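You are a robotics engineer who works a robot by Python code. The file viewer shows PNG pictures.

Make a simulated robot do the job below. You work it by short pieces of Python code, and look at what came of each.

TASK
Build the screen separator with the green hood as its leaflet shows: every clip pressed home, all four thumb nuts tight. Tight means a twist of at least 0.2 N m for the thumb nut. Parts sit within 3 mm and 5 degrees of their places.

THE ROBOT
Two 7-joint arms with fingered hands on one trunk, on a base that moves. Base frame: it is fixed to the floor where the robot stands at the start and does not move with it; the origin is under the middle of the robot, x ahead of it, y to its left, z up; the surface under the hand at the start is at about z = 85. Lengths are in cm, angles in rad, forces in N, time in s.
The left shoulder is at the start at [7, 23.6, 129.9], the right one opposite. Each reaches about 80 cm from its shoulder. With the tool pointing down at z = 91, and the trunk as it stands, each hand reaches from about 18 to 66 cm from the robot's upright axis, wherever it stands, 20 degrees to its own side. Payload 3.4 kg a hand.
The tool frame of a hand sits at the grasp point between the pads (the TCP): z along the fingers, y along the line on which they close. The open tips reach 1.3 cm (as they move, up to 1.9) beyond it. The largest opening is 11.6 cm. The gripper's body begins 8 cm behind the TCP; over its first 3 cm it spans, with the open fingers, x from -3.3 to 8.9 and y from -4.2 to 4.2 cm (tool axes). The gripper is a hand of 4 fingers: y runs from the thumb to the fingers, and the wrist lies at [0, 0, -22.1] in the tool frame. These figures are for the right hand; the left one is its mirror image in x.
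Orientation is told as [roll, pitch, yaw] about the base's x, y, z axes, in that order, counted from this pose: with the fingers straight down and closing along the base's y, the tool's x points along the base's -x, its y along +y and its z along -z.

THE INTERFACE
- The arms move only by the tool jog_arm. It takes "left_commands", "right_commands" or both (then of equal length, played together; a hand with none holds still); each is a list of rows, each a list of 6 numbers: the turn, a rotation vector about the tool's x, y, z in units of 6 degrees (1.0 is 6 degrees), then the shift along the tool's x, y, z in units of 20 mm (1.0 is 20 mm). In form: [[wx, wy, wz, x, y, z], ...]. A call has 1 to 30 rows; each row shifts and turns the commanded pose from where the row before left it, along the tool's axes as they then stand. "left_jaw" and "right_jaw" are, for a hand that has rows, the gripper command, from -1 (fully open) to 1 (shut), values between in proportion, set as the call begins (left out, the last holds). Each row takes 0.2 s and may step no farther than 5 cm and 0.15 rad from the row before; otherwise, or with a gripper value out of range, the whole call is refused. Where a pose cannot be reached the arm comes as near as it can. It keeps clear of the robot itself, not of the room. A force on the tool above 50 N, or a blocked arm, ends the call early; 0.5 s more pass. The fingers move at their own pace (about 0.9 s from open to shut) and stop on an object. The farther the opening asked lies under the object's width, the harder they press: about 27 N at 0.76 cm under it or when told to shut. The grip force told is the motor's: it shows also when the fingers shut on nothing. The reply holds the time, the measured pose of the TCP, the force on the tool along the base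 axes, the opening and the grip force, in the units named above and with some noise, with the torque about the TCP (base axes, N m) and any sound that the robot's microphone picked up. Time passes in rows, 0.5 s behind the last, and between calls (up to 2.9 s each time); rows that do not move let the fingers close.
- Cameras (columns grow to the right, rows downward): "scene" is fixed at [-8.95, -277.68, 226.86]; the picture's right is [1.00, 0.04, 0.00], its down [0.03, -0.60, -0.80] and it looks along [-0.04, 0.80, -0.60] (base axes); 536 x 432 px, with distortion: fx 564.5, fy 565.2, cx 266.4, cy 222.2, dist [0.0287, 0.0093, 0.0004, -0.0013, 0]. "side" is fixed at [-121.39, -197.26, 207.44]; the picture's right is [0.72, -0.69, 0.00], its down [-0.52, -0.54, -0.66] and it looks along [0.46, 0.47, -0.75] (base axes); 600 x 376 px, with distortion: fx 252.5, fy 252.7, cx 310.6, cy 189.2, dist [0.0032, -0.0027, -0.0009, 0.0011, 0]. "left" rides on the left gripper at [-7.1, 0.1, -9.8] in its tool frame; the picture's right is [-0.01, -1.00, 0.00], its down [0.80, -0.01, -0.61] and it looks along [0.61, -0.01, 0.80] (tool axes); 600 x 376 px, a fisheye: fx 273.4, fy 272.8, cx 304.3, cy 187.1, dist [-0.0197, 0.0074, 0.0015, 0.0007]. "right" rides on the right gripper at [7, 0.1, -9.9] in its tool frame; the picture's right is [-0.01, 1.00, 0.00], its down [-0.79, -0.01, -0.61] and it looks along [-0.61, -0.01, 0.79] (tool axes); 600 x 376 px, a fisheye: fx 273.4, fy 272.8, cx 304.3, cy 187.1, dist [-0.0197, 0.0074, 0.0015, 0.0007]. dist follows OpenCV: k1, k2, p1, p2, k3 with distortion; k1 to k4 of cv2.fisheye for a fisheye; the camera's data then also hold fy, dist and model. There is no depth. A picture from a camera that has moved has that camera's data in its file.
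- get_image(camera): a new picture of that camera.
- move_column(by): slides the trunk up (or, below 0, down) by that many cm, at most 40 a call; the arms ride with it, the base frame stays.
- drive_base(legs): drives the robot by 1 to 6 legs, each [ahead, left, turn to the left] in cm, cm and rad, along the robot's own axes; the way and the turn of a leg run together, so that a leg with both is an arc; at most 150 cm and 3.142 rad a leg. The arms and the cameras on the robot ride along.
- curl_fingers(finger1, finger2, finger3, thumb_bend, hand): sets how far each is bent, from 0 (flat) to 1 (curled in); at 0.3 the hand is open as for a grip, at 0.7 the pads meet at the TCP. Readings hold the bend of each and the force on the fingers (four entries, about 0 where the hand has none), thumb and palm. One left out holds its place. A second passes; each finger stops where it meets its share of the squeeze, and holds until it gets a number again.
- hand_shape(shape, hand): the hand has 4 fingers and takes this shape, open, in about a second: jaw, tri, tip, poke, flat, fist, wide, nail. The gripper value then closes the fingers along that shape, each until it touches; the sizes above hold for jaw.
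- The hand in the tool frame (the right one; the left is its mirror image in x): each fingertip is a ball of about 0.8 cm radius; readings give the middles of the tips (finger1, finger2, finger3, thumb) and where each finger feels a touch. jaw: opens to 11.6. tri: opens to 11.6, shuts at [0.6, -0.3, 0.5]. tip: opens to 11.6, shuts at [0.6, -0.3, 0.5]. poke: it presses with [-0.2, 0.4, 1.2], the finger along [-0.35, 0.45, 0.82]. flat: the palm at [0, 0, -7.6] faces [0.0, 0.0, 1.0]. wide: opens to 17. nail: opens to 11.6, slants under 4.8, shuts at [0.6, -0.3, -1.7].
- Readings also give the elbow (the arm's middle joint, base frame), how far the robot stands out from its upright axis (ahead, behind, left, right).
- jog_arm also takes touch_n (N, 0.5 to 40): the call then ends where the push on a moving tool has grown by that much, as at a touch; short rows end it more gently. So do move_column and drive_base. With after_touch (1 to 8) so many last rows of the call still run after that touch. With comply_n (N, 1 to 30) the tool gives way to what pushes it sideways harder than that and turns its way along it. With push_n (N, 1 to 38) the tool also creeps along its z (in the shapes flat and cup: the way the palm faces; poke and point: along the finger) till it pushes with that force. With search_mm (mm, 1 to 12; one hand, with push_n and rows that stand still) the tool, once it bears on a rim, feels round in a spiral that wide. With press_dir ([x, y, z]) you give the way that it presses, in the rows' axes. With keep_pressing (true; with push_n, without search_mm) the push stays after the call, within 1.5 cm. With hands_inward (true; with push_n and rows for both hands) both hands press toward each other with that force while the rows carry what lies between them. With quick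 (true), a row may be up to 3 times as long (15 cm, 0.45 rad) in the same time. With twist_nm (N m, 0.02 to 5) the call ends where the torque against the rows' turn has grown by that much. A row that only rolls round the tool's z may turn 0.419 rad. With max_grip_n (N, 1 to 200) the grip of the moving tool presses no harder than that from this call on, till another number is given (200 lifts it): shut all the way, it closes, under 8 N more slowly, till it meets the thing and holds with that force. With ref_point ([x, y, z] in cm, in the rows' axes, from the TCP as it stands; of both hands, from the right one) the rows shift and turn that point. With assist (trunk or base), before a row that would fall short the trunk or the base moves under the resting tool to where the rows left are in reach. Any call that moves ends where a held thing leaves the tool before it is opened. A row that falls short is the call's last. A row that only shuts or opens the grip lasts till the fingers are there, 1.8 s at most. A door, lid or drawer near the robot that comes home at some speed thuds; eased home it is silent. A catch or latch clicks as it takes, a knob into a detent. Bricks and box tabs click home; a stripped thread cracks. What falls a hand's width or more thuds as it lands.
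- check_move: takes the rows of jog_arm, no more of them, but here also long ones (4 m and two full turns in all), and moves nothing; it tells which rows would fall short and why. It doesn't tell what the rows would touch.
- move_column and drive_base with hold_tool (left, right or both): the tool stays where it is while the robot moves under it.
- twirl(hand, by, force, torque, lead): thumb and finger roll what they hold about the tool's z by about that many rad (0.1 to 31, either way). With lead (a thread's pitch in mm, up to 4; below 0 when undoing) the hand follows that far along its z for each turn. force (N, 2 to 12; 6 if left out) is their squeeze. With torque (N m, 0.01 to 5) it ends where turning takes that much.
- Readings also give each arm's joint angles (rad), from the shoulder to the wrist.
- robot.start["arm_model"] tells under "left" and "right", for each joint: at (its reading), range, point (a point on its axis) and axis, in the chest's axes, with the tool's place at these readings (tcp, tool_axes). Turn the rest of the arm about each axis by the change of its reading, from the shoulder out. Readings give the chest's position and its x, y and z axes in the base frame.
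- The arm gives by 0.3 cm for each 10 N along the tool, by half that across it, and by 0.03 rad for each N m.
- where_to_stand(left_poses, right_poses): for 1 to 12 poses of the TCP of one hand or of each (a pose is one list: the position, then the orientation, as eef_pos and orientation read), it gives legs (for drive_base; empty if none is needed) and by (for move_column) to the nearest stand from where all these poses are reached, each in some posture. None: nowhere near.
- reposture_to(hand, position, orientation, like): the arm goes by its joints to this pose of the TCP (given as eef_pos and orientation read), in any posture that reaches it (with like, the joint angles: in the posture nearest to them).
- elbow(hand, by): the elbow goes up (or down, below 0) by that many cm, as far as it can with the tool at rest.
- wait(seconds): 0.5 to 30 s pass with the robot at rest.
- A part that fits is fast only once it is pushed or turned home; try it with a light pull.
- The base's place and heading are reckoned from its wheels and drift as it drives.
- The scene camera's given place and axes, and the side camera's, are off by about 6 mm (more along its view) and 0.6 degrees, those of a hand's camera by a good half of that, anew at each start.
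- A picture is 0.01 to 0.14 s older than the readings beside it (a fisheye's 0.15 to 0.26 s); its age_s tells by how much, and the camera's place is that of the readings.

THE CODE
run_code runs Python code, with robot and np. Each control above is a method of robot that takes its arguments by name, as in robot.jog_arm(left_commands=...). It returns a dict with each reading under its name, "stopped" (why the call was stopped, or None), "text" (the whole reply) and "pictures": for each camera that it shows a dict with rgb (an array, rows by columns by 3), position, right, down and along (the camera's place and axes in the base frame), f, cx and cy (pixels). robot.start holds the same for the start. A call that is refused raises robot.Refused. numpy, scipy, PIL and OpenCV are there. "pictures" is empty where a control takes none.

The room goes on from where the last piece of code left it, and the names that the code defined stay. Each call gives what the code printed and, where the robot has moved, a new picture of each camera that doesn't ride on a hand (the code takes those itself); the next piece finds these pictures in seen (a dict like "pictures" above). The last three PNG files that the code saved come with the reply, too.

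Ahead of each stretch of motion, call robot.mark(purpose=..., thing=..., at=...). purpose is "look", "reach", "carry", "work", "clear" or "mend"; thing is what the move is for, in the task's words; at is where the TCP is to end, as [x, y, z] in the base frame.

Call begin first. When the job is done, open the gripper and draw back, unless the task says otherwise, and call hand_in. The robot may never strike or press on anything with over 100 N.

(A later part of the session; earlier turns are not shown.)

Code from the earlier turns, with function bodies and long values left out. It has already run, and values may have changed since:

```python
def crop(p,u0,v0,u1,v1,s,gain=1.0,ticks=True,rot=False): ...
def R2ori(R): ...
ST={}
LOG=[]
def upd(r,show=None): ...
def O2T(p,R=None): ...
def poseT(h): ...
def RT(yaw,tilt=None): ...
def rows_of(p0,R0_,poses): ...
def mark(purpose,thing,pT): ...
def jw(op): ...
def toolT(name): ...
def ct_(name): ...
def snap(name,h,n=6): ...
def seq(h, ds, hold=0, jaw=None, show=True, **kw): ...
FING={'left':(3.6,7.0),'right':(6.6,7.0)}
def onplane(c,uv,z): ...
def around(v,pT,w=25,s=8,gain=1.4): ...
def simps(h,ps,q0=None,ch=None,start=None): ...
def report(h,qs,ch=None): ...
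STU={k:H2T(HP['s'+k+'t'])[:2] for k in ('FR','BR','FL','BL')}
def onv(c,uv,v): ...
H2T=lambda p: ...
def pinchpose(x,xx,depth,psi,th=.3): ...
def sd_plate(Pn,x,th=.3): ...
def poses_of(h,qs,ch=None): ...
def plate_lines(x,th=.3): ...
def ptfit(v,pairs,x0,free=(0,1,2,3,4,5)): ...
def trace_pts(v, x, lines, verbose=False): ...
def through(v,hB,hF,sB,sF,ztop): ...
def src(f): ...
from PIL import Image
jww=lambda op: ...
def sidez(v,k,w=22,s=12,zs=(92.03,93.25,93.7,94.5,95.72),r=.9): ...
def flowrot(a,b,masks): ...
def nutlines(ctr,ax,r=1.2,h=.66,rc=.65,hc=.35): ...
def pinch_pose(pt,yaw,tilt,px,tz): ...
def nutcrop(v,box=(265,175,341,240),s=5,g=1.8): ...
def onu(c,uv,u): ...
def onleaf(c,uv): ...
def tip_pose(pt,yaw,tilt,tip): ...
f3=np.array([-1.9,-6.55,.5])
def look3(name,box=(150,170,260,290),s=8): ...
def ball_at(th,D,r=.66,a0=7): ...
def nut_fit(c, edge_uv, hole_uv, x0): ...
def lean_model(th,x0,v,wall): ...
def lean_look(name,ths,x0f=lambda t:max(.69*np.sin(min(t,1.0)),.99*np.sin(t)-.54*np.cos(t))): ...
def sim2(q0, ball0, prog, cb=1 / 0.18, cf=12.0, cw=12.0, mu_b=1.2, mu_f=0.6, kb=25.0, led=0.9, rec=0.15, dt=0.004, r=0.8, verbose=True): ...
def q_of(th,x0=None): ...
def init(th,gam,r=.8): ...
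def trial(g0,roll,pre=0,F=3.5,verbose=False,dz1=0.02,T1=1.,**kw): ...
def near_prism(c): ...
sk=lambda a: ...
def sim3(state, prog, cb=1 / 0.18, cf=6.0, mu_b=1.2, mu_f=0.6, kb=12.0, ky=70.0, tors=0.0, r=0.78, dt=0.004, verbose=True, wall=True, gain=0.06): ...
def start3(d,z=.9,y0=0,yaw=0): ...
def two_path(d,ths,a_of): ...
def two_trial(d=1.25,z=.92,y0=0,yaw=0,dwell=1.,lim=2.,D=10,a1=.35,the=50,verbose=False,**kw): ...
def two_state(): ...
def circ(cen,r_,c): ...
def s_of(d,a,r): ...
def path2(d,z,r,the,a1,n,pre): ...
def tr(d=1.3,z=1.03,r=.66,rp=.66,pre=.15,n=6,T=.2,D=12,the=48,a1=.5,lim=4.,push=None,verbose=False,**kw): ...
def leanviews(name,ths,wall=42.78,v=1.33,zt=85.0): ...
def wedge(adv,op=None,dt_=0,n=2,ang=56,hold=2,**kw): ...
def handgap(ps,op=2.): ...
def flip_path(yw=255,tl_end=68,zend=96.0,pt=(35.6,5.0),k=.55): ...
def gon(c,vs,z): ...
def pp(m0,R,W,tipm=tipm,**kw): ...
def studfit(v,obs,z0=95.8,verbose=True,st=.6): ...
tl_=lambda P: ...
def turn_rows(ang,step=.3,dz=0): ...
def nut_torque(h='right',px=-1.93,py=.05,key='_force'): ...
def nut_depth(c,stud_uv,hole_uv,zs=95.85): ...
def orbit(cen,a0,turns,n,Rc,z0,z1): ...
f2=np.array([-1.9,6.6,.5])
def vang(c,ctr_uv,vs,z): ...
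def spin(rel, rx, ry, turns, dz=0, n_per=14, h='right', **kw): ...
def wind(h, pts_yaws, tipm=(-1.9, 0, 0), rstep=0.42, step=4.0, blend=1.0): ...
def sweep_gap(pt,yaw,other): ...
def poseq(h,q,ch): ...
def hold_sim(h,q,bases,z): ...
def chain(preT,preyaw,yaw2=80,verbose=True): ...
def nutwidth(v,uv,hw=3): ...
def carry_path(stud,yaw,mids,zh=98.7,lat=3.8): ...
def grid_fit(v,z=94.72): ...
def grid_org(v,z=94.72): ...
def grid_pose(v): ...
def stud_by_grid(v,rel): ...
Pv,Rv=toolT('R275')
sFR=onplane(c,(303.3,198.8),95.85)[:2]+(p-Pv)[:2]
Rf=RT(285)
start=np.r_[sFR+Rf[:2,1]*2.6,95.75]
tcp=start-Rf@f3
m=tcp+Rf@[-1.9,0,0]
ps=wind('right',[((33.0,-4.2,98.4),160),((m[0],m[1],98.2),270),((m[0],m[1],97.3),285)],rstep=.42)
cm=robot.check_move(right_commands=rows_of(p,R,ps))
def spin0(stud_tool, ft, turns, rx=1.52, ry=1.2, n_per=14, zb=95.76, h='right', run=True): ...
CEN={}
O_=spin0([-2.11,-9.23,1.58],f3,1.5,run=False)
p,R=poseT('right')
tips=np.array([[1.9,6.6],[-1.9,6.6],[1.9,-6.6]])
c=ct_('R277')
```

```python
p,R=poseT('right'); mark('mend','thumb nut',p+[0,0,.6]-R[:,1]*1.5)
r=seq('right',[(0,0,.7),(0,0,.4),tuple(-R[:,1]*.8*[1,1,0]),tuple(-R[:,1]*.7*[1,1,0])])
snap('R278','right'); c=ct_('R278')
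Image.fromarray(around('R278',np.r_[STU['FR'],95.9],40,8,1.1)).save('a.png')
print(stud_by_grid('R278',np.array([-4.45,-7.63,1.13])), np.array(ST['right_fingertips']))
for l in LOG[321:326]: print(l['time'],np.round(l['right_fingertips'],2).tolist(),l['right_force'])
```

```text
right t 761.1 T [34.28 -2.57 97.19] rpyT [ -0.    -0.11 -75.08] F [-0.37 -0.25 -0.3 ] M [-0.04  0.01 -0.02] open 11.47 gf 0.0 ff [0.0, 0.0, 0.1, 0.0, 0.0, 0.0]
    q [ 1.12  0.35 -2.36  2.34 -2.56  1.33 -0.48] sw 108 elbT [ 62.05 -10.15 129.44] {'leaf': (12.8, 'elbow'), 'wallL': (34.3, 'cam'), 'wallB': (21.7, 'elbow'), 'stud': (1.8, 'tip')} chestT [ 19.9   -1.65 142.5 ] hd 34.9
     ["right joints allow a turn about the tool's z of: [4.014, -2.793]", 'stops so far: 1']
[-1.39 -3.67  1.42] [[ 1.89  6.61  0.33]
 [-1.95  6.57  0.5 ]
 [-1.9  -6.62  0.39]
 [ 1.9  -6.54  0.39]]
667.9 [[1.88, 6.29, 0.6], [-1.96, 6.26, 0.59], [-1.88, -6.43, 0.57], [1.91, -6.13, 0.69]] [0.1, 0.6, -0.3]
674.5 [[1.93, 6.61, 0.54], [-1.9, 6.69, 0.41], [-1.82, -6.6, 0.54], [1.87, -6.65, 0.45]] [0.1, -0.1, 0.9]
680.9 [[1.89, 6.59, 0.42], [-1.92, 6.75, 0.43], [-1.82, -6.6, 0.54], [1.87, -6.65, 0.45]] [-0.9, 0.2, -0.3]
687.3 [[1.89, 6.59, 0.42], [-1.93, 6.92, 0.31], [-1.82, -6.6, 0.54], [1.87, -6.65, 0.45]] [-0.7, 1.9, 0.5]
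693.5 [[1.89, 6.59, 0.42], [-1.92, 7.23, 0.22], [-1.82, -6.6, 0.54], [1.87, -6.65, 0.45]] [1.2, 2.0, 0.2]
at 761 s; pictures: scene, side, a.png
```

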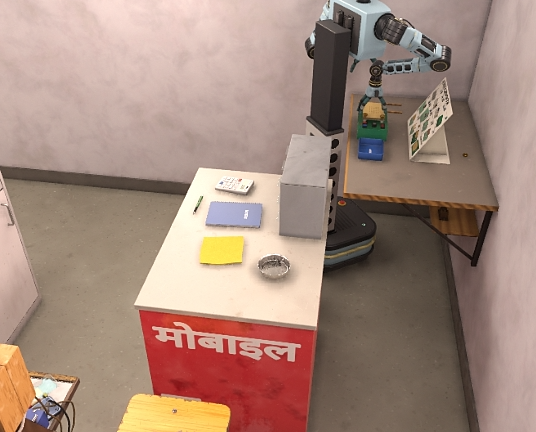

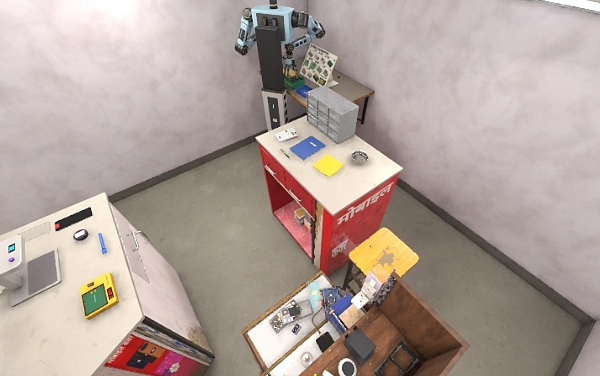

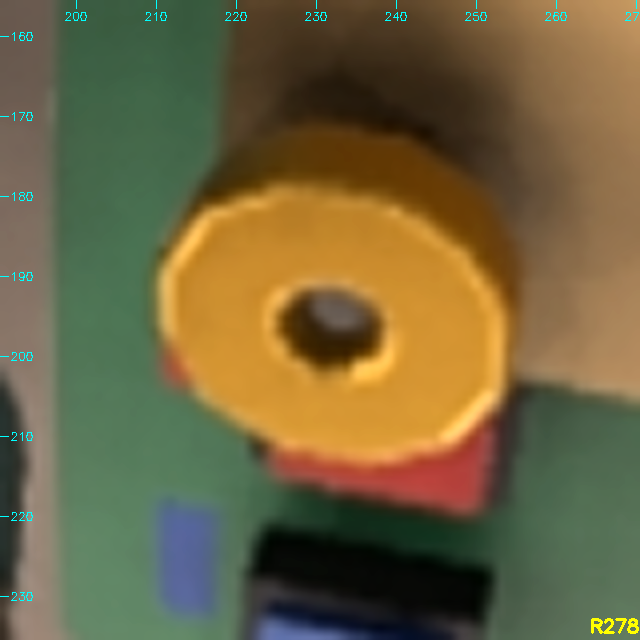

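```python
print(nut_depth(c,(232.5,193.7),(231.8,196.3)))
for i,l in enumerate(LOG):
    if 'right_fingertips' in l and i>=255 and i<315:
        f=np.array(l['right_fingertips']); 
        print(i,l['time'],round(O2T(l['right_eef_pos'])[2],2),l['right_opening'],f.round(1).tolist(),l['right_finger forces'][:5],l.get('right_shape',''))
print([k for k in LOG[-1] if k.startswith('right')])
```

```text
0.21
255 541.8 88.65 0.0 [[1.8, 1.8, 1.5], [-1.9, 1.1, 1.3], [-1.8, -1.2, 1.4], [1.9, 0.7, 0.9]] [0.1, 0.0, 0.0, 0.0, 0.0] fingers
256 543.9 87.34 0.01 [[1.9, 1.4, 1.4], [-1.9, 1.1, 1.2], [-1.9, -0.9, 1.3], [1.9, -0.3, 1.0]] [0.0, 0.1, 0.1, 0.0, 0.1] fingers
257 546.8 87.38 0.0 [[1.8, 3.0, 1.5], [-1.9, 1.1, 1.2], [-1.9, -1.2, 1.4], [1.9, 1.9, 0.3]] [0.0, 0.5, 1.1, 0.0, 0.0] flat
258 551.7 88.57 0.0 [[1.8, 3.0, 1.5], [-1.9, 0.9, 1.4], [-1.9, -1.2, 1.4], [1.9, 1.9, 0.3]] [0.0, 2.9, 3.3, 0.0, 0.0] flat
259 554.8 88.69 0.0 [[1.8, 3.0, 1.5], [-1.9, 1.1, 1.3], [-1.9, -1.2, 1.4], [1.9, 1.9, 0.3]] [0.1, 2.0, 3.7, 0.1, 0.0] flat
260 558.1 88.9 0.0 [[1.8, 3.0, 1.5], [-1.9, 1.0, 1.2], [-1.9, -1.2, 1.3], [1.9, 1.9, 0.3]] [0.0, 5.5, 4.1, 0.1, 0.1] flat
261 560.3 88.94 0.0 [[1.8, 3.0, 1.5], [-1.9, 1.0, 1.2], [-1.9, -1.0, 1.3], [1.9, 1.9, 0.3]] [0.0, 4.4, 5.1, 0.1, 0.0] flat
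262 562.1 88.83 0.0 [[2.0, 2.9, 1.5], [-1.9, 1.3, 1.4], [-1.9, -1.0, 1.3], [1.8, 2.0, 0.1]] [0.0, 0.9, 0.3, 0.0, 0.0] flat
263 563.4 89.14 0.0 [[2.0, 2.9, 1.5], [-1.9, 1.0, 1.3], [-2.0, -1.0, 1.2], [1.8, 2.0, 0.1]] [0.0, 0.0, 0.0, 0.0, 0.0] flat
264 564.3 89.14 11.5 [[2.0, 6.2, 0.7], [-1.9, 6.1, 0.7], [-1.9, -6.4, 0.5], [2.0, -6.3, 0.6]] [0.0, 0.1, 0.0, 0.1, 0.1] jaw
265 565.8 86.77 11.58 [[1.9, 6.6, 0.5], [-1.8, 6.6, 0.5], [-1.9, -6.5, 0.5], [1.9, -6.6, 0.4]] [0.0, 0.0, 0.0, 0.0, 0.0] jaw
266 567.6 86.6 11.59 [[1.9, 6.6, 0.5], [-1.8, 6.6, 0.5], [-1.9, -6.6, 0.4], [1.9, -6.6, 0.4]] [0.0, 0.6, 0.3, 0.0, 0.0] jaw
267 569.9 86.43 11.61 [[1.9, 6.6, 0.5], [-1.8, 6.6, 0.5], [-1.9, -6.7, 0.5], [1.9, -6.6, 0.4]] [0.1, 0.7, 2.3, 0.0, 0.1] jaw
268 574.1 87.84 11.57 [[1.9, 6.6, 0.5], [-1.8, 6.6, 0.5], [-1.9, -6.6, 0.4], [1.9, -6.6, 0.4]] [0.1, 0.0, 1.7, 0.0, 0.0] jaw
269 577.8 88.21 11.57 [[1.9, 6.6, 0.5], [-1.8, 6.6, 0.5], [-1.9, -6.6, 0.4], [1.9, -6.6, 0.4]] [0.1, 0.1, 2.8, 0.0, 0.1] jaw
270 580.6 88.26 11.57 [[1.9, 6.6, 0.5], [-1.8, 6.6, 0.5], [-1.9, -6.6, 0.5], [1.9, -6.6, 0.4]] [0.0, 0.0, 1.0, 0.0, 0.0] jaw
271 582.3 87.63 11.55 [[1.9, 6.6, 0.5], [-1.9, 6.6, 0.4], [-1.9, -6.6, 0.5], [1.9, -6.6, 0.4]] [0.0, 0.0, 0.0, 0.0, 0.0] jaw
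272 583.8 88.38 11.55 [[1.9, 6.6, 0.5], [-1.9, 6.6, 0.4], [-1.9, -6.6, 0.5], [1.9, -6.6, 0.4]] [0.1, 0.0, 0.0, 0.0, 0.0] jaw
273 585.2 87.13 11.55 [[1.9, 6.6, 0.5], [-1.9, 6.6, 0.4], [-1.9, -6.6, 0.5], [1.9, -6.6, 0.4]] [0.0, 0.1, 0.1, 0.1, 0.0] jaw
274 586.0 87.05 11.55 [[1.9, 6.6, 0.5], [-1.8, 6.6, 0.5], [-1.9, -6.6, 0.5], [1.9, -6.6, 0.4]] [0.0, 0.9, 0.1, 0.0, 0.1] jaw
275 586.9 87.24 0.02 [[1.9, 3.0, 1.5], [-2.0, 1.8, 1.4], [-1.8, -1.8, 1.4], [2.0, 2.0, 0.4]] [0.0, 4.7, 4.4, 0.0, 0.1] flat
276 587.9 87.28 0.02 [[1.9, 3.1, 1.5], [-1.9, 1.7, 1.5], [-1.8, -1.8, 1.4], [1.8, 2.0, 0.2]] [0.0, 8.7, 8.6, 0.0, 0.0] flat
277 589.7 87.99 0.02 [[1.9, 3.1, 1.5], [-1.9, 0.8, 1.3], [-1.9, -0.9, 1.3], [1.8, 2.0, 0.2]] [0.0, 2.8, 1.1, 0.0, 0.1] flat
278 591.0 88.63 0.02 [[1.9, 3.1, 1.5], [-1.9, 1.2, 1.4], [-1.9, -1.1, 1.3], [1.8, 2.0, 0.2]] [0.1, 0.0, 0.0, 0.0, 0.0] flat
279 591.9 88.64 11.56 [[1.9, 6.1, 0.8], [-1.9, 6.1, 0.7], [-1.8, -6.3, 0.6], [1.9, -6.4, 0.7]] [0.1, 0.0, 0.0, 0.0, 0.0] jaw
280 593.5 86.98 11.56 [[1.8, 6.6, 0.5], [-1.9, 6.6, 0.5], [-2.0, -6.6, 0.5], [1.9, -6.7, 0.5]] [0.0, 0.1, 0.0, 0.0, 0.1] jaw
281 594.5 86.65 11.56 [[1.8, 6.6, 0.5], [-1.9, 6.6, 0.5], [-2.0, -6.6, 0.5], [1.9, -6.7, 0.5]] [0.1, 1.0, 1.2, 0.0, 0.0] jaw
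282 596.7 86.62 11.53 [[1.8, 6.6, 0.5], [-2.0, 6.6, 0.3], [-2.0, -6.7, 0.4], [1.9, -6.7, 0.5]] [0.1, 0.9, 2.3, 0.1, 0.0] jaw
283 600.1 87.28 11.61 [[1.8, 6.6, 0.5], [-1.8, 6.6, 0.5], [-1.9, -6.6, 0.5], [1.9, -6.7, 0.5]] [0.0, 0.0, 1.9, 0.0, 0.0] jaw
284 601.8 87.59 11.61 [[1.8, 6.6, 0.5], [-1.8, 6.6, 0.5], [-1.9, -6.6, 0.5], [1.9, -6.7, 0.5]] [0.1, 0.0, 2.1, 0.1, 0.0] jaw
285 604.3 87.46 11.61 [[1.8, 6.6, 0.5], [-1.8, 6.6, 0.5], [-1.9, -6.6, 0.5], [1.9, -6.7, 0.5]] [0.0, 0.1, 0.0, 0.1, 0.0] jaw
286 606.0 86.79 1.39 [[1.9, 1.6, 0.5], [-1.9, 1.6, 0.5], [-1.9, -1.7, 0.5], [1.9, -1.5, 0.5]] [0.1, 0.1, 0.1, 0.0, 0.0] jaw
287 607.5 86.75 0.82 [[1.9, 1.2, 0.5], [-1.9, 1.3, 0.4], [-2.0, -1.2, 0.5], [1.9, -1.2, 0.6]] [0.1, 0.2, 1.6, 0.1, 0.1] jaw
288 609.5 86.78 0.85 [[1.9, 1.2, 0.5], [-1.9, 1.3, 0.4], [-2.0, -1.4, 0.6], [1.9, -1.2, 0.6]] [0.0, 0.3, 0.8, 0.1, 0.0] jaw
289 610.3 86.79 0.02 [[1.9, 0.7, 0.4], [-2.0, 0.7, 0.3], [-1.9, -0.7, 0.3], [2.0, -0.5, 0.4]] [0.0, 0.0, 0.0, 0.0, 0.0] jaw
290 612.8 87.39 0.02 [[1.9, 0.7, 0.4], [-1.9, 0.7, 0.3], [-1.9, -0.6, 0.4], [2.0, -0.5, 0.4]] [0.0, 0.0, 0.1, 0.1, 0.0] jaw
291 613.9 87.55 0.02 [[1.9, 0.7, 0.4], [-1.9, 0.7, 0.3], [-1.9, -0.6, 0.4], [2.0, -0.5, 0.4]] [0.0, 0.0, 0.0, 0.1, 0.0] jaw
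292 616.1 87.5 0.02 [[1.9, 0.8, 0.3], [-1.8, 0.7, 0.4], [-1.9, -0.7, 0.4], [2.0, -0.5, 0.4]] [0.0, 0.1, 0.0, 0.0, 0.0] jaw
293 617.0 87.49 0.02 [[1.9, 0.8, 0.3], [-1.8, 0.7, 0.4], [-1.9, -0.7, 0.4], [2.0, -0.5, 0.4]] [0.1, 6.1, 3.2, 0.0, 0.0] jaw
294 618.1 87.24 0.62 [[1.8, 1.1, 0.3], [-1.9, 1.1, 0.6], [-1.9, -1.2, 0.5], [2.0, -1.1, 0.5]] [0.0, 2.4, 0.3, 0.1, 0.0] jaw
295 619.9 87.4 0.57 [[1.8, 1.1, 0.3], [-1.9, 1.3, 0.5], [-1.9, -1.2, 0.5], [2.0, -1.1, 0.5]] [0.1, 5.5, 2.7, 0.0, 0.0] jaw
296 620.6 87.05 1.09 [[1.9, 1.3, 0.4], [-1.9, 1.2, 0.4], [-1.9, -1.2, 0.4], [1.9, -1.3, 0.5]] [0.0, 3.7, 2.7, 0.1, 0.0] jaw
297 621.7 86.89 1.42 [[1.9, 1.4, 0.4], [-1.9, 1.7, 0.5], [-1.9, -1.5, 0.5], [1.8, -1.4, 0.4]] [0.9, 2.3, 1.9, 0.0, 2.7] jaw
298 625.1 86.96 1.29 [[1.9, 1.4, 0.4], [-1.9, 1.7, 0.5], [-1.9, -1.5, 0.5], [2.0, -1.4, 0.5]] [0.0, 10.4, 9.4, 0.0, 0.0] jaw
299 626.2 86.94 1.64 [[1.9, 1.8, 0.5], [-1.9, 1.6, 0.4], [-1.8, -1.5, 0.3], [1.9, -1.5, 0.5]] [0.0, 9.1, 7.1, 0.1, 0.1] jaw
300 628.3 86.78 1.98 [[1.9, 1.8, 0.4], [-1.9, 1.8, 0.4], [-1.8, -1.8, 0.5], [1.9, -1.8, 0.5]] [0.1, 2.1, 1.4, 0.0, 0.0] jaw
301 629.9 86.65 0.36 [[1.9, 0.5, 0.5], [-1.8, 1.7, 0.4], [-1.9, -1.7, 0.4], [1.9, -0.4, 0.3]] [0.1, 13.6, 13.6, 0.0, 0.0] jaw
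302 633.8 98.39 0.36 [[1.9, 0.5, 0.5], [-1.9, 1.6, 0.4], [-1.9, -1.7, 0.4], [1.9, -0.4, 0.3]] [0.1, 13.5, 13.5, 0.0, 0.0] jaw
303 635.3 97.81 0.36 [[1.9, 0.5, 0.5], [-1.9, 1.6, 0.4], [-1.9, -1.7, 0.4], [1.9, -0.4, 0.3]] [0.0, 13.9, 14.0, 0.0, 0.1] jaw
304 636.5 97.77 3.77 [[1.9, 2.7, 0.4], [-1.9, 2.7, 0.5], [-1.9, -2.8, 0.5], [2.0, -2.7, 0.5]] [0.1, 0.0, 0.0, 0.0, 0.0] jaw
305 639.2 96.46 3.3 [[1.8, 2.5, 0.5], [-1.9, 2.4, 0.4], [-2.0, -2.5, 0.6], [1.9, -2.5, 0.5]] [0.1, 0.1, 0.0, 0.0, 0.0] jaw
306 640.9 96.18 3.35 [[1.8, 2.5, 0.5], [-1.9, 2.4, 0.4], [-2.0, -2.5, 0.6], [1.9, -2.5, 0.5]] [0.1, 0.0, 0.3, 0.1, 1.4] jaw
307 642.9 97.54 0.0 [[1.9, 0.6, 0.4], [-1.9, 0.7, 0.3], [-1.8, -0.3, 0.3], [1.9, -0.5, 0.4]] [0.0, 0.0, 0.0, 0.0, 0.1] jaw
308 644.3 96.62 2.77 [[1.9, 2.2, 0.5], [-1.9, 2.2, 0.5], [-1.9, -2.2, 0.5], [1.8, -2.2, 0.5]] [0.1, 0.0, 0.0, 0.0, 0.0] jaw
309 645.7 96.2 2.89 [[1.9, 2.2, 0.5], [-1.9, 2.2, 0.4], [-1.9, -2.2, 0.4], [1.8, -2.2, 0.5]] [2.0, 0.8, 0.7, 0.0, 2.9] jaw
310 646.5 96.22 1.78 [[1.9, 1.5, 0.5], [-1.9, 1.8, 0.5], [-1.9, -1.9, 0.5], [1.9, -1.6, 0.4]] [0.1, 3.2, 3.1, 0.1, 0.1] jaw
311 647.5 96.19 0.61 [[1.9, 0.6, 0.4], [-1.8, 1.7, 0.4], [-1.9, -1.7, 0.4], [1.9, -0.6, 0.4]] [0.1, 5.2, 4.0, 0.0, 0.0] jaw
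312 651.1 96.99 11.53 [[1.9, 6.6, 0.5], [-1.8, 6.6, 0.6], [-1.9, -6.5, 0.5], [1.9, -6.6, 0.5]] [0.1, 0.0, 0.1, 0.1, 0.0] jaw
313 651.4 96.99 11.52 [[1.9, 6.6, 0.5], [-1.8, 6.6, 0.6], [-1.9, -6.5, 0.5], [1.9, -6.6, 0.5]] [0.1, 0.0, 0.1, 0.0, 0.0] jaw
314 652.3 96.98 0.0 [[1.9, 2.9, 1.5], [-1.9, 1.6, 1.4], [-1.9, -1.8, 1.4], [1.9, 2.1, 0.2]] [0.1, 0.3, 0.4, 0.0, 0.0] flat
['right_eef_pos', 'right_orientation', 'right_force', 'right_moment', 'right_opening', 'right_gripper_force', 'right_shape', 'right_bend', 'right_finger forces', 'right_fingertips', 'right_joint angles', 'right_elbow', "right joints allow a turn about the tool's z of"]
at 761 s; pictures: none, as the robot has not moved
```

```python
mark('reach','thumb nut',[31.5,-5.4,96.35])
r=upd(robot.hand_shape(shape='tip',hand='right'),'right'); print(np.array(ST['right_fingertips']),ST['right_bend'])
snap('R279','right'); c=ct_('R279')
Image.fromarray(crop(c,0,0,600,376,2,1.1)).save('b.png')
print(stud_by_grid('R279',np.array([-4.45,-7.63,1.13])))
```

```text
right t 762.0 T [34.3  -2.57 97.18] rpyT [ -0.11  -0.11 -75.08] F [0.3  0.04 0.2 ] M [-0.02 -0.01  0.01] open 11.47 gf 0.0 ff [0.0, 0.0, 0.0, 0.1, 0.0, 0.0]
    q [ 1.12  0.35 -2.36  2.34 -2.56  1.33 -0.48] sw 108 elbT [ 62.05 -10.15 129.44] {'leaf': (12.8, 'elbow'), 'wallL': (34.2, 'cam'), 'wallB': (21.6, 'elbow'), 'stud': (1.8, 'tip')} chestT [ 19.92  -1.65 142.5 ] hd 34.9
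     ['stops so far: 1']
[[ 1.89  6.61  0.33]
 [-1.95  6.57  0.5 ]
 [-1.9  -6.62  0.39]
 [ 1.9  -6.54  0.39]] [0.3, 0.3, 0.3, 0.31]
[-1.39 -3.74  1.39]
at 762 s; pictures: scene, side, b.png
```

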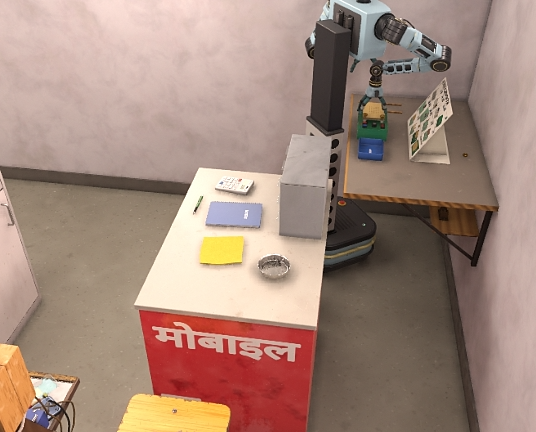

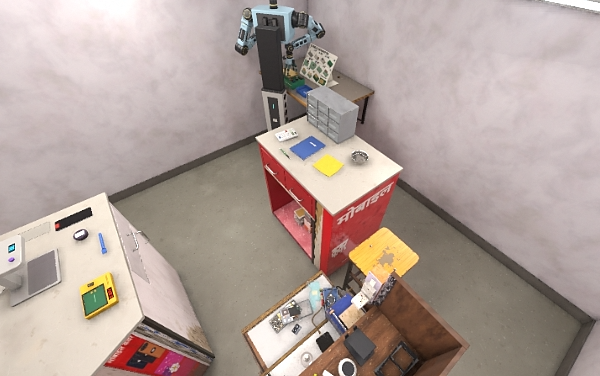

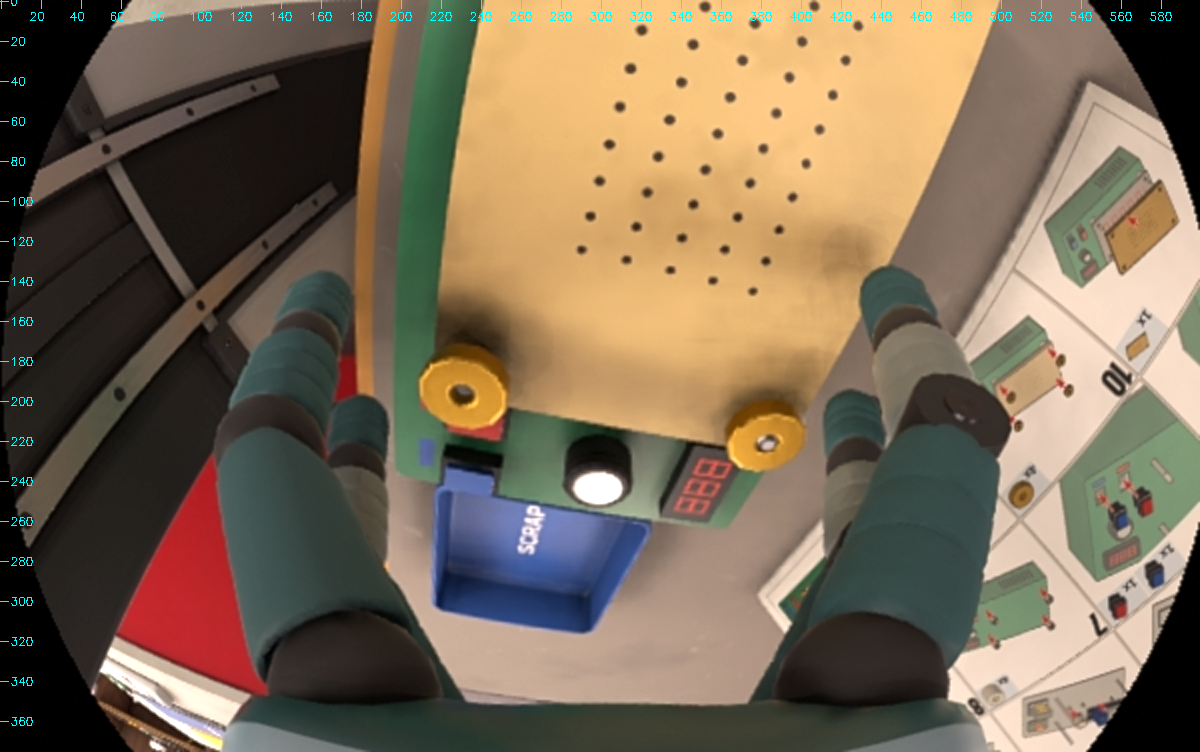

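```python
for h in ('right','left'):
  for i,l in enumerate(LOG):
    if l.get(h+'_shape') in ('tip','nail','tri'):
        f=np.array(l[h+'_fingertips']); 
        print(h,i,l['time'],round(O2T(l[h+'_eef_pos'])[2],2),l[h+'_opening'],f.round(1).tolist(),l[h+'_finger forces'][:5],l.get(h+'_shape',''))
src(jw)
```

```text
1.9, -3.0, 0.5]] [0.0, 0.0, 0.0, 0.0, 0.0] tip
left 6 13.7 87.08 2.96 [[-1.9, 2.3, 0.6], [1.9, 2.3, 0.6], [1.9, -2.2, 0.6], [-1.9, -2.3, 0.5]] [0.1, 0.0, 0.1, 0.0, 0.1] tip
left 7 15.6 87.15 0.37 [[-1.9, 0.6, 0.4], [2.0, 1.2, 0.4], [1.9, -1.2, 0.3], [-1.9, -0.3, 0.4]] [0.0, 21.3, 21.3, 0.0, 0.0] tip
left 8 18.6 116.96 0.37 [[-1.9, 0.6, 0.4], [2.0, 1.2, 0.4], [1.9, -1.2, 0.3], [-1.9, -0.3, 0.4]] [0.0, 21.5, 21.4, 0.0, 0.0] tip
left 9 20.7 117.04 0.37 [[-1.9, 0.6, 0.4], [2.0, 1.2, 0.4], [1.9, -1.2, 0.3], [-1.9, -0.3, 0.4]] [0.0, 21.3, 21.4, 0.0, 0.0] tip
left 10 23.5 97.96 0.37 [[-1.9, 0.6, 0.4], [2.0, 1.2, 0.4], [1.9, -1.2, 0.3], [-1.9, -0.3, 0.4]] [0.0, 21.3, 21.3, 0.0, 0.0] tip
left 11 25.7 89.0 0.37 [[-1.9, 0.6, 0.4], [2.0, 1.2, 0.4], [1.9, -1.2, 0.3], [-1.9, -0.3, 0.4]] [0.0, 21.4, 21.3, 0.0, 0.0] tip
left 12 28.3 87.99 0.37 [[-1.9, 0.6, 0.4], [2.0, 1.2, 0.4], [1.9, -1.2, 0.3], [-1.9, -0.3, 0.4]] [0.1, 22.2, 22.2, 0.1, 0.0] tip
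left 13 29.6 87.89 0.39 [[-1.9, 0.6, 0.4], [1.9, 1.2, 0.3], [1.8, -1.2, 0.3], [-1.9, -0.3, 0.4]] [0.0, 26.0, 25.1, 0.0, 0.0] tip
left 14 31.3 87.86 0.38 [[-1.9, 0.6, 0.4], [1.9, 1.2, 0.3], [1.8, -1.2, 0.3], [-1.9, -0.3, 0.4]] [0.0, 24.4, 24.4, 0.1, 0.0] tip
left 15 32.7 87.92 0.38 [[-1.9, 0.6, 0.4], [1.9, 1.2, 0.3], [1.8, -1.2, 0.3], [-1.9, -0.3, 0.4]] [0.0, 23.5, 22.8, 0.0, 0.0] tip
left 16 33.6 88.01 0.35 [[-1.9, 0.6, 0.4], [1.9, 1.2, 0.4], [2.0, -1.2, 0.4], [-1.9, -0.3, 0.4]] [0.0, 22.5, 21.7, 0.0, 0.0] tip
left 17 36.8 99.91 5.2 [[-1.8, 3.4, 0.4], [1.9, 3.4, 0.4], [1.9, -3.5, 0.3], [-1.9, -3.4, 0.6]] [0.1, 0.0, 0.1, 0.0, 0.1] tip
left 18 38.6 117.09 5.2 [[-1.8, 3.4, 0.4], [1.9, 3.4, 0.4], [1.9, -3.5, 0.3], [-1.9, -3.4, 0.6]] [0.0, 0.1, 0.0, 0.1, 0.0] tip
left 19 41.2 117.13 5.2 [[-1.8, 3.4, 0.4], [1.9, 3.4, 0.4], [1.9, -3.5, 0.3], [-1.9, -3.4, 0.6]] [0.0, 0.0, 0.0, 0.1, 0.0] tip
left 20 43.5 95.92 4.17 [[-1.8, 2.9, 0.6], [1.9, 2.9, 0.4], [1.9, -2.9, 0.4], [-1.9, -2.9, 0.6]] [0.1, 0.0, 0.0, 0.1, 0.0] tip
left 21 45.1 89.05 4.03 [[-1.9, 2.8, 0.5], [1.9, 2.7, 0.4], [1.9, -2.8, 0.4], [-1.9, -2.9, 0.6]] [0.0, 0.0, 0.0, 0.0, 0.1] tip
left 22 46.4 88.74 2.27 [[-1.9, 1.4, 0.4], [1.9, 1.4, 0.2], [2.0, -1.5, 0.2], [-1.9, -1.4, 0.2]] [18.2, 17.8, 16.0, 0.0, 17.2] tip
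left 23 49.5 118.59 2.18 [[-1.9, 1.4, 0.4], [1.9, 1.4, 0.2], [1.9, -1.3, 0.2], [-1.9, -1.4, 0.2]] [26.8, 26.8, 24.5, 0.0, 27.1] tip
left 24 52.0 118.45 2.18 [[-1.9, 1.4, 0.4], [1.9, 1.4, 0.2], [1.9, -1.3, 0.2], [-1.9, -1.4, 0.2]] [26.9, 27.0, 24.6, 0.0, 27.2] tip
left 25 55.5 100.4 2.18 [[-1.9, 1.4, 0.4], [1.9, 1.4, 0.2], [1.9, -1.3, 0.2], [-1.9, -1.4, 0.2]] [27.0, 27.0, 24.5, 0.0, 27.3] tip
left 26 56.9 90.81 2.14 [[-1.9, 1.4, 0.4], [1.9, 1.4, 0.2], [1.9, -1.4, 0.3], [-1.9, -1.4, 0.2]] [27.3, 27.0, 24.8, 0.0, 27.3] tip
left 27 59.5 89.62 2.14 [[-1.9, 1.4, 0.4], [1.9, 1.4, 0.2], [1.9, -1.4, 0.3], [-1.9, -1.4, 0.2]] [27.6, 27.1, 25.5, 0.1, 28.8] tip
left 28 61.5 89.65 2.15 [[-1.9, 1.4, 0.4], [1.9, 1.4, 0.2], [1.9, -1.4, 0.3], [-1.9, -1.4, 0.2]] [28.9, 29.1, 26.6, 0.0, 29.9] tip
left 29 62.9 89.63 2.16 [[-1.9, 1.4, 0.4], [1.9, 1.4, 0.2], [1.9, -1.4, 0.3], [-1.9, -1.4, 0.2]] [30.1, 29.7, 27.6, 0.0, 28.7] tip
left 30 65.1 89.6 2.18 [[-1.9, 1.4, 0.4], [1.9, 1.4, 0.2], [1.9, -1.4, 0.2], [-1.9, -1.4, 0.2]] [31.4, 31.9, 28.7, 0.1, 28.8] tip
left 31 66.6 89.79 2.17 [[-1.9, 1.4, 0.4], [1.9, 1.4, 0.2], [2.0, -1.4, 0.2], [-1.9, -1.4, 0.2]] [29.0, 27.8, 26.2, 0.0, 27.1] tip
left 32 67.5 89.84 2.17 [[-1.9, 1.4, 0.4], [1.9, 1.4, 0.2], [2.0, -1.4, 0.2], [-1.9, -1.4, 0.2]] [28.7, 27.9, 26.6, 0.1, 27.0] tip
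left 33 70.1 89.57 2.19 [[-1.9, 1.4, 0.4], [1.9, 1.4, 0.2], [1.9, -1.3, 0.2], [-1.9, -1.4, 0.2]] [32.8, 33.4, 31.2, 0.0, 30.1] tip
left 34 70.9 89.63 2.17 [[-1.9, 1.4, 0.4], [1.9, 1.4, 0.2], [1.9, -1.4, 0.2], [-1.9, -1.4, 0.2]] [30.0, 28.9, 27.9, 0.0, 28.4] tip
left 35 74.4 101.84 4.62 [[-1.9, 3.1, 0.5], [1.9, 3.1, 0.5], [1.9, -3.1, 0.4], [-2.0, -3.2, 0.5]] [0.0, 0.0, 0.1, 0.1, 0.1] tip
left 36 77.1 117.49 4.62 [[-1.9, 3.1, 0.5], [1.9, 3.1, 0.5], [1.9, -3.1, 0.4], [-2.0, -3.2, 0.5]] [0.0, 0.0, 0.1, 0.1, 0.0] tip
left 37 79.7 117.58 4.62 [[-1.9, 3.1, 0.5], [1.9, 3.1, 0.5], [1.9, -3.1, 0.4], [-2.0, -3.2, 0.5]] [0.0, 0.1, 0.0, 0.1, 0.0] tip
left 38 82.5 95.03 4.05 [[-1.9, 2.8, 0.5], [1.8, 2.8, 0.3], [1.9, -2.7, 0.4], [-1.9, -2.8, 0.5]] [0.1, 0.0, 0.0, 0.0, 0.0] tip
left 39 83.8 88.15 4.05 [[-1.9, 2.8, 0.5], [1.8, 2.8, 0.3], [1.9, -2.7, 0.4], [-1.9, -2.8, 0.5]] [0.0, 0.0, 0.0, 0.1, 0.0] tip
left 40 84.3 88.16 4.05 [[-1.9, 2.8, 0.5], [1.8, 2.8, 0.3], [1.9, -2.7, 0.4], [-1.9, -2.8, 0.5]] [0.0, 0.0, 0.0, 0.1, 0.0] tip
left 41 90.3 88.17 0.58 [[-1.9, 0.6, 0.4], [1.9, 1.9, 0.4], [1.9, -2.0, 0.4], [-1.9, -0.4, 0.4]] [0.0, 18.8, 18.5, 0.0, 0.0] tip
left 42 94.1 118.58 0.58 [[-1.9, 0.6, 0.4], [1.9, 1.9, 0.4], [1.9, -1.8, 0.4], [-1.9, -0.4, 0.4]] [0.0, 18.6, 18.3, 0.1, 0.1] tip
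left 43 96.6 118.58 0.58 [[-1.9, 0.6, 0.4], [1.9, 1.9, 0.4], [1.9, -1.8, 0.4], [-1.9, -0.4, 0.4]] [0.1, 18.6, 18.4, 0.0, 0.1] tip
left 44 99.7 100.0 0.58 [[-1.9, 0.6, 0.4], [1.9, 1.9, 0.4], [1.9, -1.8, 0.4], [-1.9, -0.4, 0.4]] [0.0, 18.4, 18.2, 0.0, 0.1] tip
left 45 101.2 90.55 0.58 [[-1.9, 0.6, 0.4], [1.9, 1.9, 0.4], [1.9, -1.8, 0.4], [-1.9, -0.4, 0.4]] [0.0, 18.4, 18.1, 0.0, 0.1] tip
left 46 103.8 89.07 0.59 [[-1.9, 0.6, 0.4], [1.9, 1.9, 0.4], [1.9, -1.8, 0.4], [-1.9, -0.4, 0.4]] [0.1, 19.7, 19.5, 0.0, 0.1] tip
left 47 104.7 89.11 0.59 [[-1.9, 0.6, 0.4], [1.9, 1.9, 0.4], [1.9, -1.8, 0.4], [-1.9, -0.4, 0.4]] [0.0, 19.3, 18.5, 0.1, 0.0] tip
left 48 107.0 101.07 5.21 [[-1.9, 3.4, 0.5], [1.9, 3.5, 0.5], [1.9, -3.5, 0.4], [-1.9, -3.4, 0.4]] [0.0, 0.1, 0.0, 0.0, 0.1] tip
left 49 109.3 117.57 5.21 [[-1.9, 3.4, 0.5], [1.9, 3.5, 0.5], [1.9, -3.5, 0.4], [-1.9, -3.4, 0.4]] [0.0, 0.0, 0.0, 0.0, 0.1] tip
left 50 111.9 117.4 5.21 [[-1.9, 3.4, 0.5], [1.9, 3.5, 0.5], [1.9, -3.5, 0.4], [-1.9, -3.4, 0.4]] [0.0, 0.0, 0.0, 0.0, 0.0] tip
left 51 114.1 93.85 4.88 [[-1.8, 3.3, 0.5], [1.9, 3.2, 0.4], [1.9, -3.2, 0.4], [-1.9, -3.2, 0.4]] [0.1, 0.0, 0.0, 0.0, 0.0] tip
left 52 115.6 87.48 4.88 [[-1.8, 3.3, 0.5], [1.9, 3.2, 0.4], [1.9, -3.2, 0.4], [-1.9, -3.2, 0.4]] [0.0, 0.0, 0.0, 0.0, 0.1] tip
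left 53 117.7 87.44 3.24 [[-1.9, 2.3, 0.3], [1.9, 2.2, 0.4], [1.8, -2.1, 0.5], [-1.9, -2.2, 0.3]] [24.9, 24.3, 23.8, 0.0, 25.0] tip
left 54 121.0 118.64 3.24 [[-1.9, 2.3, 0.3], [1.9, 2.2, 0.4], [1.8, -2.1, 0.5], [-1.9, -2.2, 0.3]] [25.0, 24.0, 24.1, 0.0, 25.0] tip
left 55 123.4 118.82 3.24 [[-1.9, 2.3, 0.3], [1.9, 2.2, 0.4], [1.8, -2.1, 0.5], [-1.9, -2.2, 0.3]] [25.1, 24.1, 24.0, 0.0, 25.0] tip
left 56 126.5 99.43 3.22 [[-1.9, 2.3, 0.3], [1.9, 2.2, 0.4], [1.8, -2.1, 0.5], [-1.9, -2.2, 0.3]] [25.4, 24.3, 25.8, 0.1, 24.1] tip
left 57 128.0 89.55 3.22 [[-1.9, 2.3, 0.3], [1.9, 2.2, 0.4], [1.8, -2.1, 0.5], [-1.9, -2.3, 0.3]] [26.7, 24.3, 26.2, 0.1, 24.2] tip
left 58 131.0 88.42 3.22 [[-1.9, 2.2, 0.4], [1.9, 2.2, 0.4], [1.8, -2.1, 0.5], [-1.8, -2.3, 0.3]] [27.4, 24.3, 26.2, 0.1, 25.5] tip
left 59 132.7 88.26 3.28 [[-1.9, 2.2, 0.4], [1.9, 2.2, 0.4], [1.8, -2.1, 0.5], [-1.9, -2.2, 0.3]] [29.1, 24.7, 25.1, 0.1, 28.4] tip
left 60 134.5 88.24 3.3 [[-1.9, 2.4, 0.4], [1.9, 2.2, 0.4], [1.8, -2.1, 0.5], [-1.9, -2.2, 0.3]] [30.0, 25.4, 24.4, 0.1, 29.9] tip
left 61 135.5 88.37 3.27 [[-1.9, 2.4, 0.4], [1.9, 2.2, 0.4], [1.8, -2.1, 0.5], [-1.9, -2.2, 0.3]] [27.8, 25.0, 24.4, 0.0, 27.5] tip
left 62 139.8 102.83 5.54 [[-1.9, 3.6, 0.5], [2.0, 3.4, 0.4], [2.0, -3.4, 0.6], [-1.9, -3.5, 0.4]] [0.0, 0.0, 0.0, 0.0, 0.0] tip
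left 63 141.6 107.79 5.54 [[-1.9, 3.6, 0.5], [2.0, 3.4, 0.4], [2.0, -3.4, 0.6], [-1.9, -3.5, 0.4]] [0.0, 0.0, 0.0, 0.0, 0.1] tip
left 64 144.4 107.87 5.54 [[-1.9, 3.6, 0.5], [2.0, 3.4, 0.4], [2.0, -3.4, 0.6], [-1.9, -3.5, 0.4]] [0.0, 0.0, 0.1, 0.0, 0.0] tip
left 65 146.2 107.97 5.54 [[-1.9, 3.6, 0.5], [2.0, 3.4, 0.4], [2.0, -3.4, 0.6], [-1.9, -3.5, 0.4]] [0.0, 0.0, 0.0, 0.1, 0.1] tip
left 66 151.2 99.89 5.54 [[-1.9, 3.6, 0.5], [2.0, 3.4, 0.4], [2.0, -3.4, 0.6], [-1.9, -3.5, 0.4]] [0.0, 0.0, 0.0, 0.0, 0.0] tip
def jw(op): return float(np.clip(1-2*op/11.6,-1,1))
at 762 s; pictures: none, as the robot has not moved
```

```python
p,R=poseT('right'); d=R@np.array([-1.39+1.9,-3.7,0]); d[2]=0
mark('reach','thumb nut',p+d)
r=seq('right',[d*.05+[0,0,.55],d*.35+[0,0,.05],d*.4,d*.2+[0,0,-.2]],jaw=jw(2.7)); print(np.array(ST['right_fingertips']))
snap('R280','right'); c=ct_('R280')
Image.fromarray(crop(c,200,100,400,300,5,1.1)).save('b.png')
print(stud_by_grid('R280',np.array([-4.45,-7.63,1.13])))
```

```text
right t 763.3 T [30.51 -3.12 97.66] rpyT [ -0.    -0.11 -75.08] F [0.12 0.62 0.1 ] M [-0.01 -0.04  0.02] open 3.62 gf 0.0 ff [0.1, 0.0, 0.1, 0.0, 0.1, 0.0]
    q [ 1.02  0.24 -2.35  2.33 -2.59  1.43 -0.39] sw 118 elbT [ 59.65  -8.42 126.79] {'leaf': (11.7, 'elbow'), 'wallL': (34.7, 'cam'), 'wallB': (24.1, 'elbow'), 'stud': (2.6, 'tip')} chestT [ 19.89  -1.64 142.5 ] hd 34.9
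     ["right joints allow a turn about the tool's z of: [3.84, -2.094]", 'stops so far: 1']
[[ 1.9   2.83  0.52]
 [-1.89  2.74  0.39]
 [-1.9  -2.73  0.47]
 [ 1.92 -2.51  0.5 ]]
[-1.89  0.05  1.79]
at 763 s; pictures: scene, side, b.png
```

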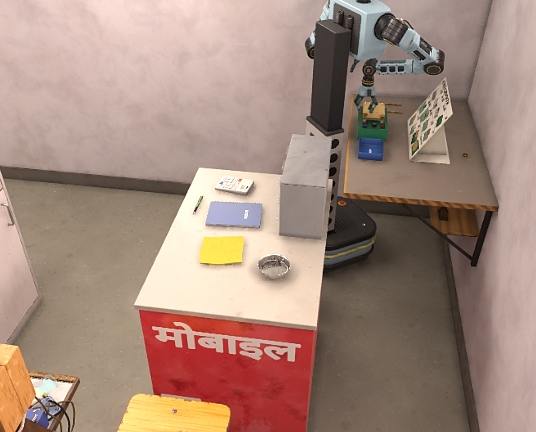

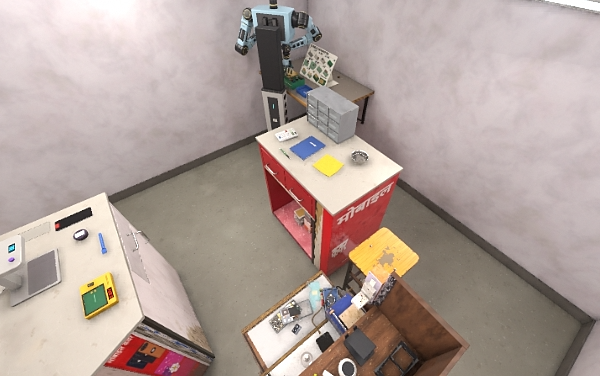

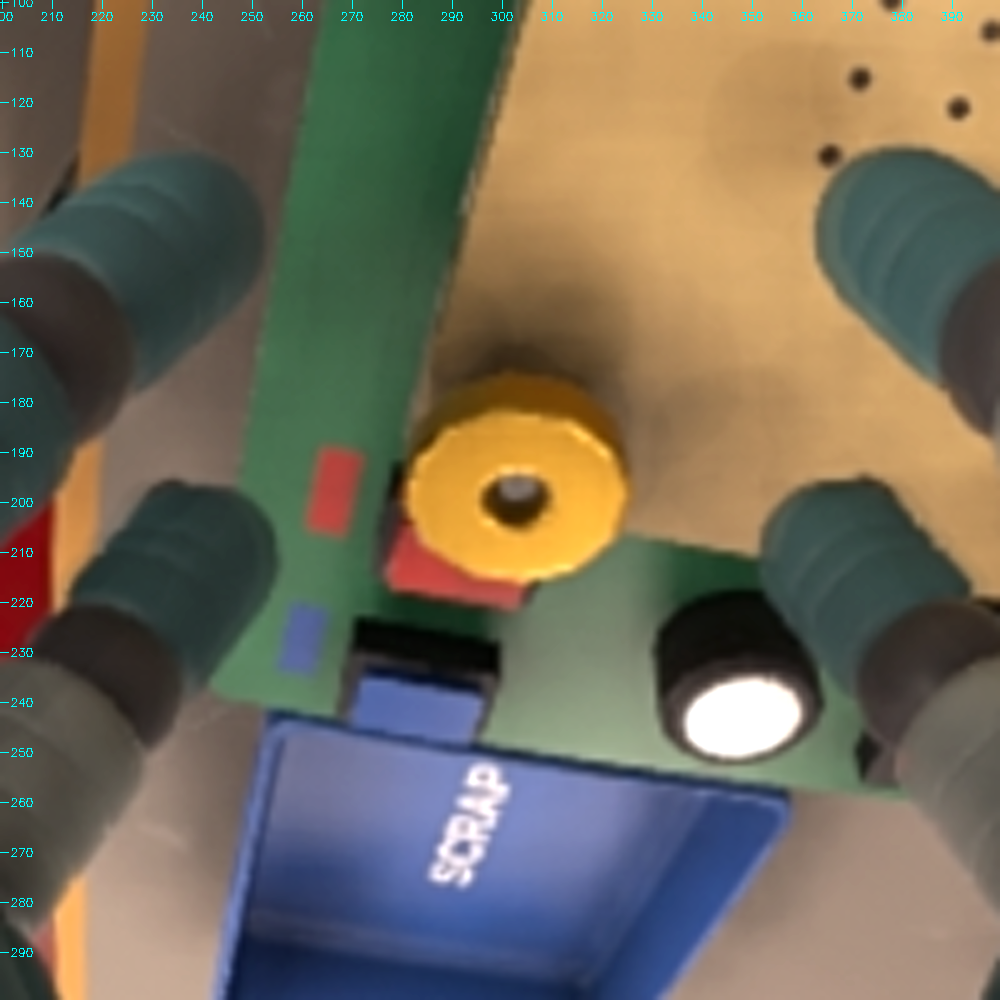

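```python
def stroke(n_half,dz=0,off=(0,0),ax=1.3,ay=1.15,h='right',run=True,**kw):
    # the pair straddles the nut; each finger in turn strokes the rim clockwise. off: stud - pair's middle (tool x,y)
    o=np.array(off,float); P=[np.r_[o*.6+[-.4*ax,0],dz*.6],np.r_[o+[-ax,.15*ay],dz]]; s=1
    for i in range(n_half):
        P+=[np.r_[o+s*np.array(a)*[ax,ay],dz] for a in ((-.85,.85),(-.3,1.05),(.4,1.05),(.95,.8),(1.05,-.1))]; s=-s
    P[-1]=np.r_[o+[-s*.6*ax,0],dz]; P.append(np.r_[o,dz])
    D=np.diff(np.vstack([np.zeros(3),P]),axis=0); rows=[[0,0,0]+(d/2).tolist() for d in D]
    if not run: return rows
    return upd(robot.jog_arm(**{h+'_commands':rows},**kw),h)
print(len(stroke(5,run=False)))
p,R=poseT('right'); mark('work','thumb nut',p-[0,0,1.27])
r=stroke(5,dz=1.27,off=(0,.05)); print(np.array(ST['right_fingertips']))
snap('R281','right'); c=ct_('R281')
Image.fromarray(np.hstack([around('R280',np.r_[STU['FR'],95.9],40,8,1.1),around('R281',np.r_[STU['FR'],95.9],40,8,1.1)])).save('a.png')
print(stud_by_grid('R281',np.array([-4.45,-7.63,1.13])))
```

```text
28
right t 769.6 T [30.51 -2.89 96.24] rpyT [ -0.11   0.   -75.19] F [-1.94  0.97 -0.1 ] M [ 0.02 -0.02 -0.08] open 2.64 gf 0.1 ff [0.0, 0.0, 2.0, 0.0, 0.0, 0.1]
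    q [ 1.02  0.22 -2.37  2.29 -2.6   1.39 -0.38] sw 117 elbT [ 59.76  -8.06 126.1 ] {'leaf': (11.7, 'elbow'), 'wallL': (34.6, 'cam'), 'wallB': (24.2, 'elbow'), 'stud': (2.2, 'tip')} chestT [ 19.91  -1.63 142.43] hd 34.9
     ['right_touch: [-, -, [-2.1, -1.2, 0.34], -]', "right joints allow a turn about the tool's z of: [3.84, -2.967]", 'stops so far: 1']
[[ 1.88  2.17  0.47]
 [-1.84  2.15  0.51]
 [-1.92 -1.97  0.4 ]
 [ 1.94 -2.09  0.49]]
[-2.03  0.02  0.47]
at 770 s; pictures: scene, side, a.png
```

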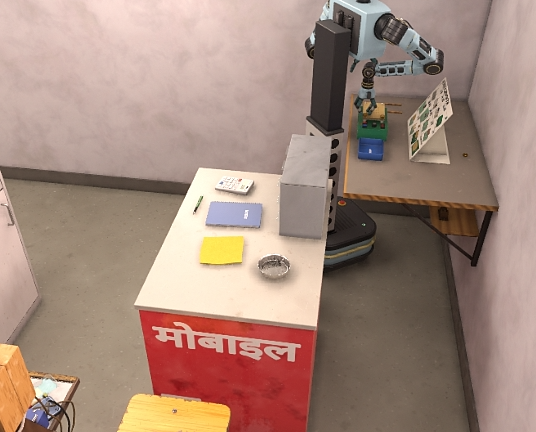

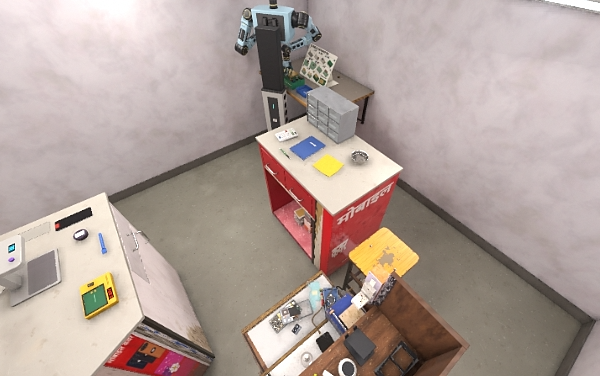

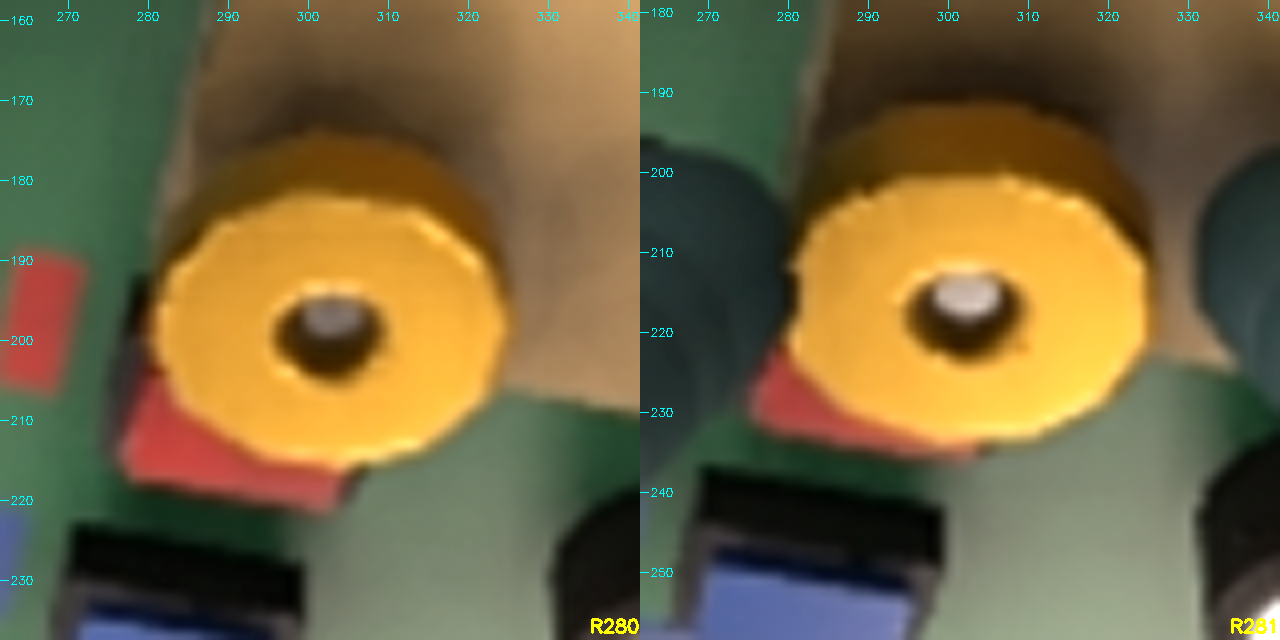

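```python
Image.fromarray(np.hstack([around(v,np.r_[STU['FR'],95.9],14,15,1.0) for v in ('R275','R280','R281')])).save('a.png')
print(nut_depth(ct_('R280'),(302.6,196.6),(302.3,199.0)),nut_depth(ct_('R281'),(301.9,215.0),(301.7,217.2)))
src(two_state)
```

```text
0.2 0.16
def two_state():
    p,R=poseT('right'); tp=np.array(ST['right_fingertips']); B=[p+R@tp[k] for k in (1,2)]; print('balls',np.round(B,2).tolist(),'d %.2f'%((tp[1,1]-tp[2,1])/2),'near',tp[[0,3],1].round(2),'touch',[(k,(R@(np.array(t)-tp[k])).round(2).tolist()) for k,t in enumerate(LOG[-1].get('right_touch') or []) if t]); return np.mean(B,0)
at 770 s; pictures: a.png
```

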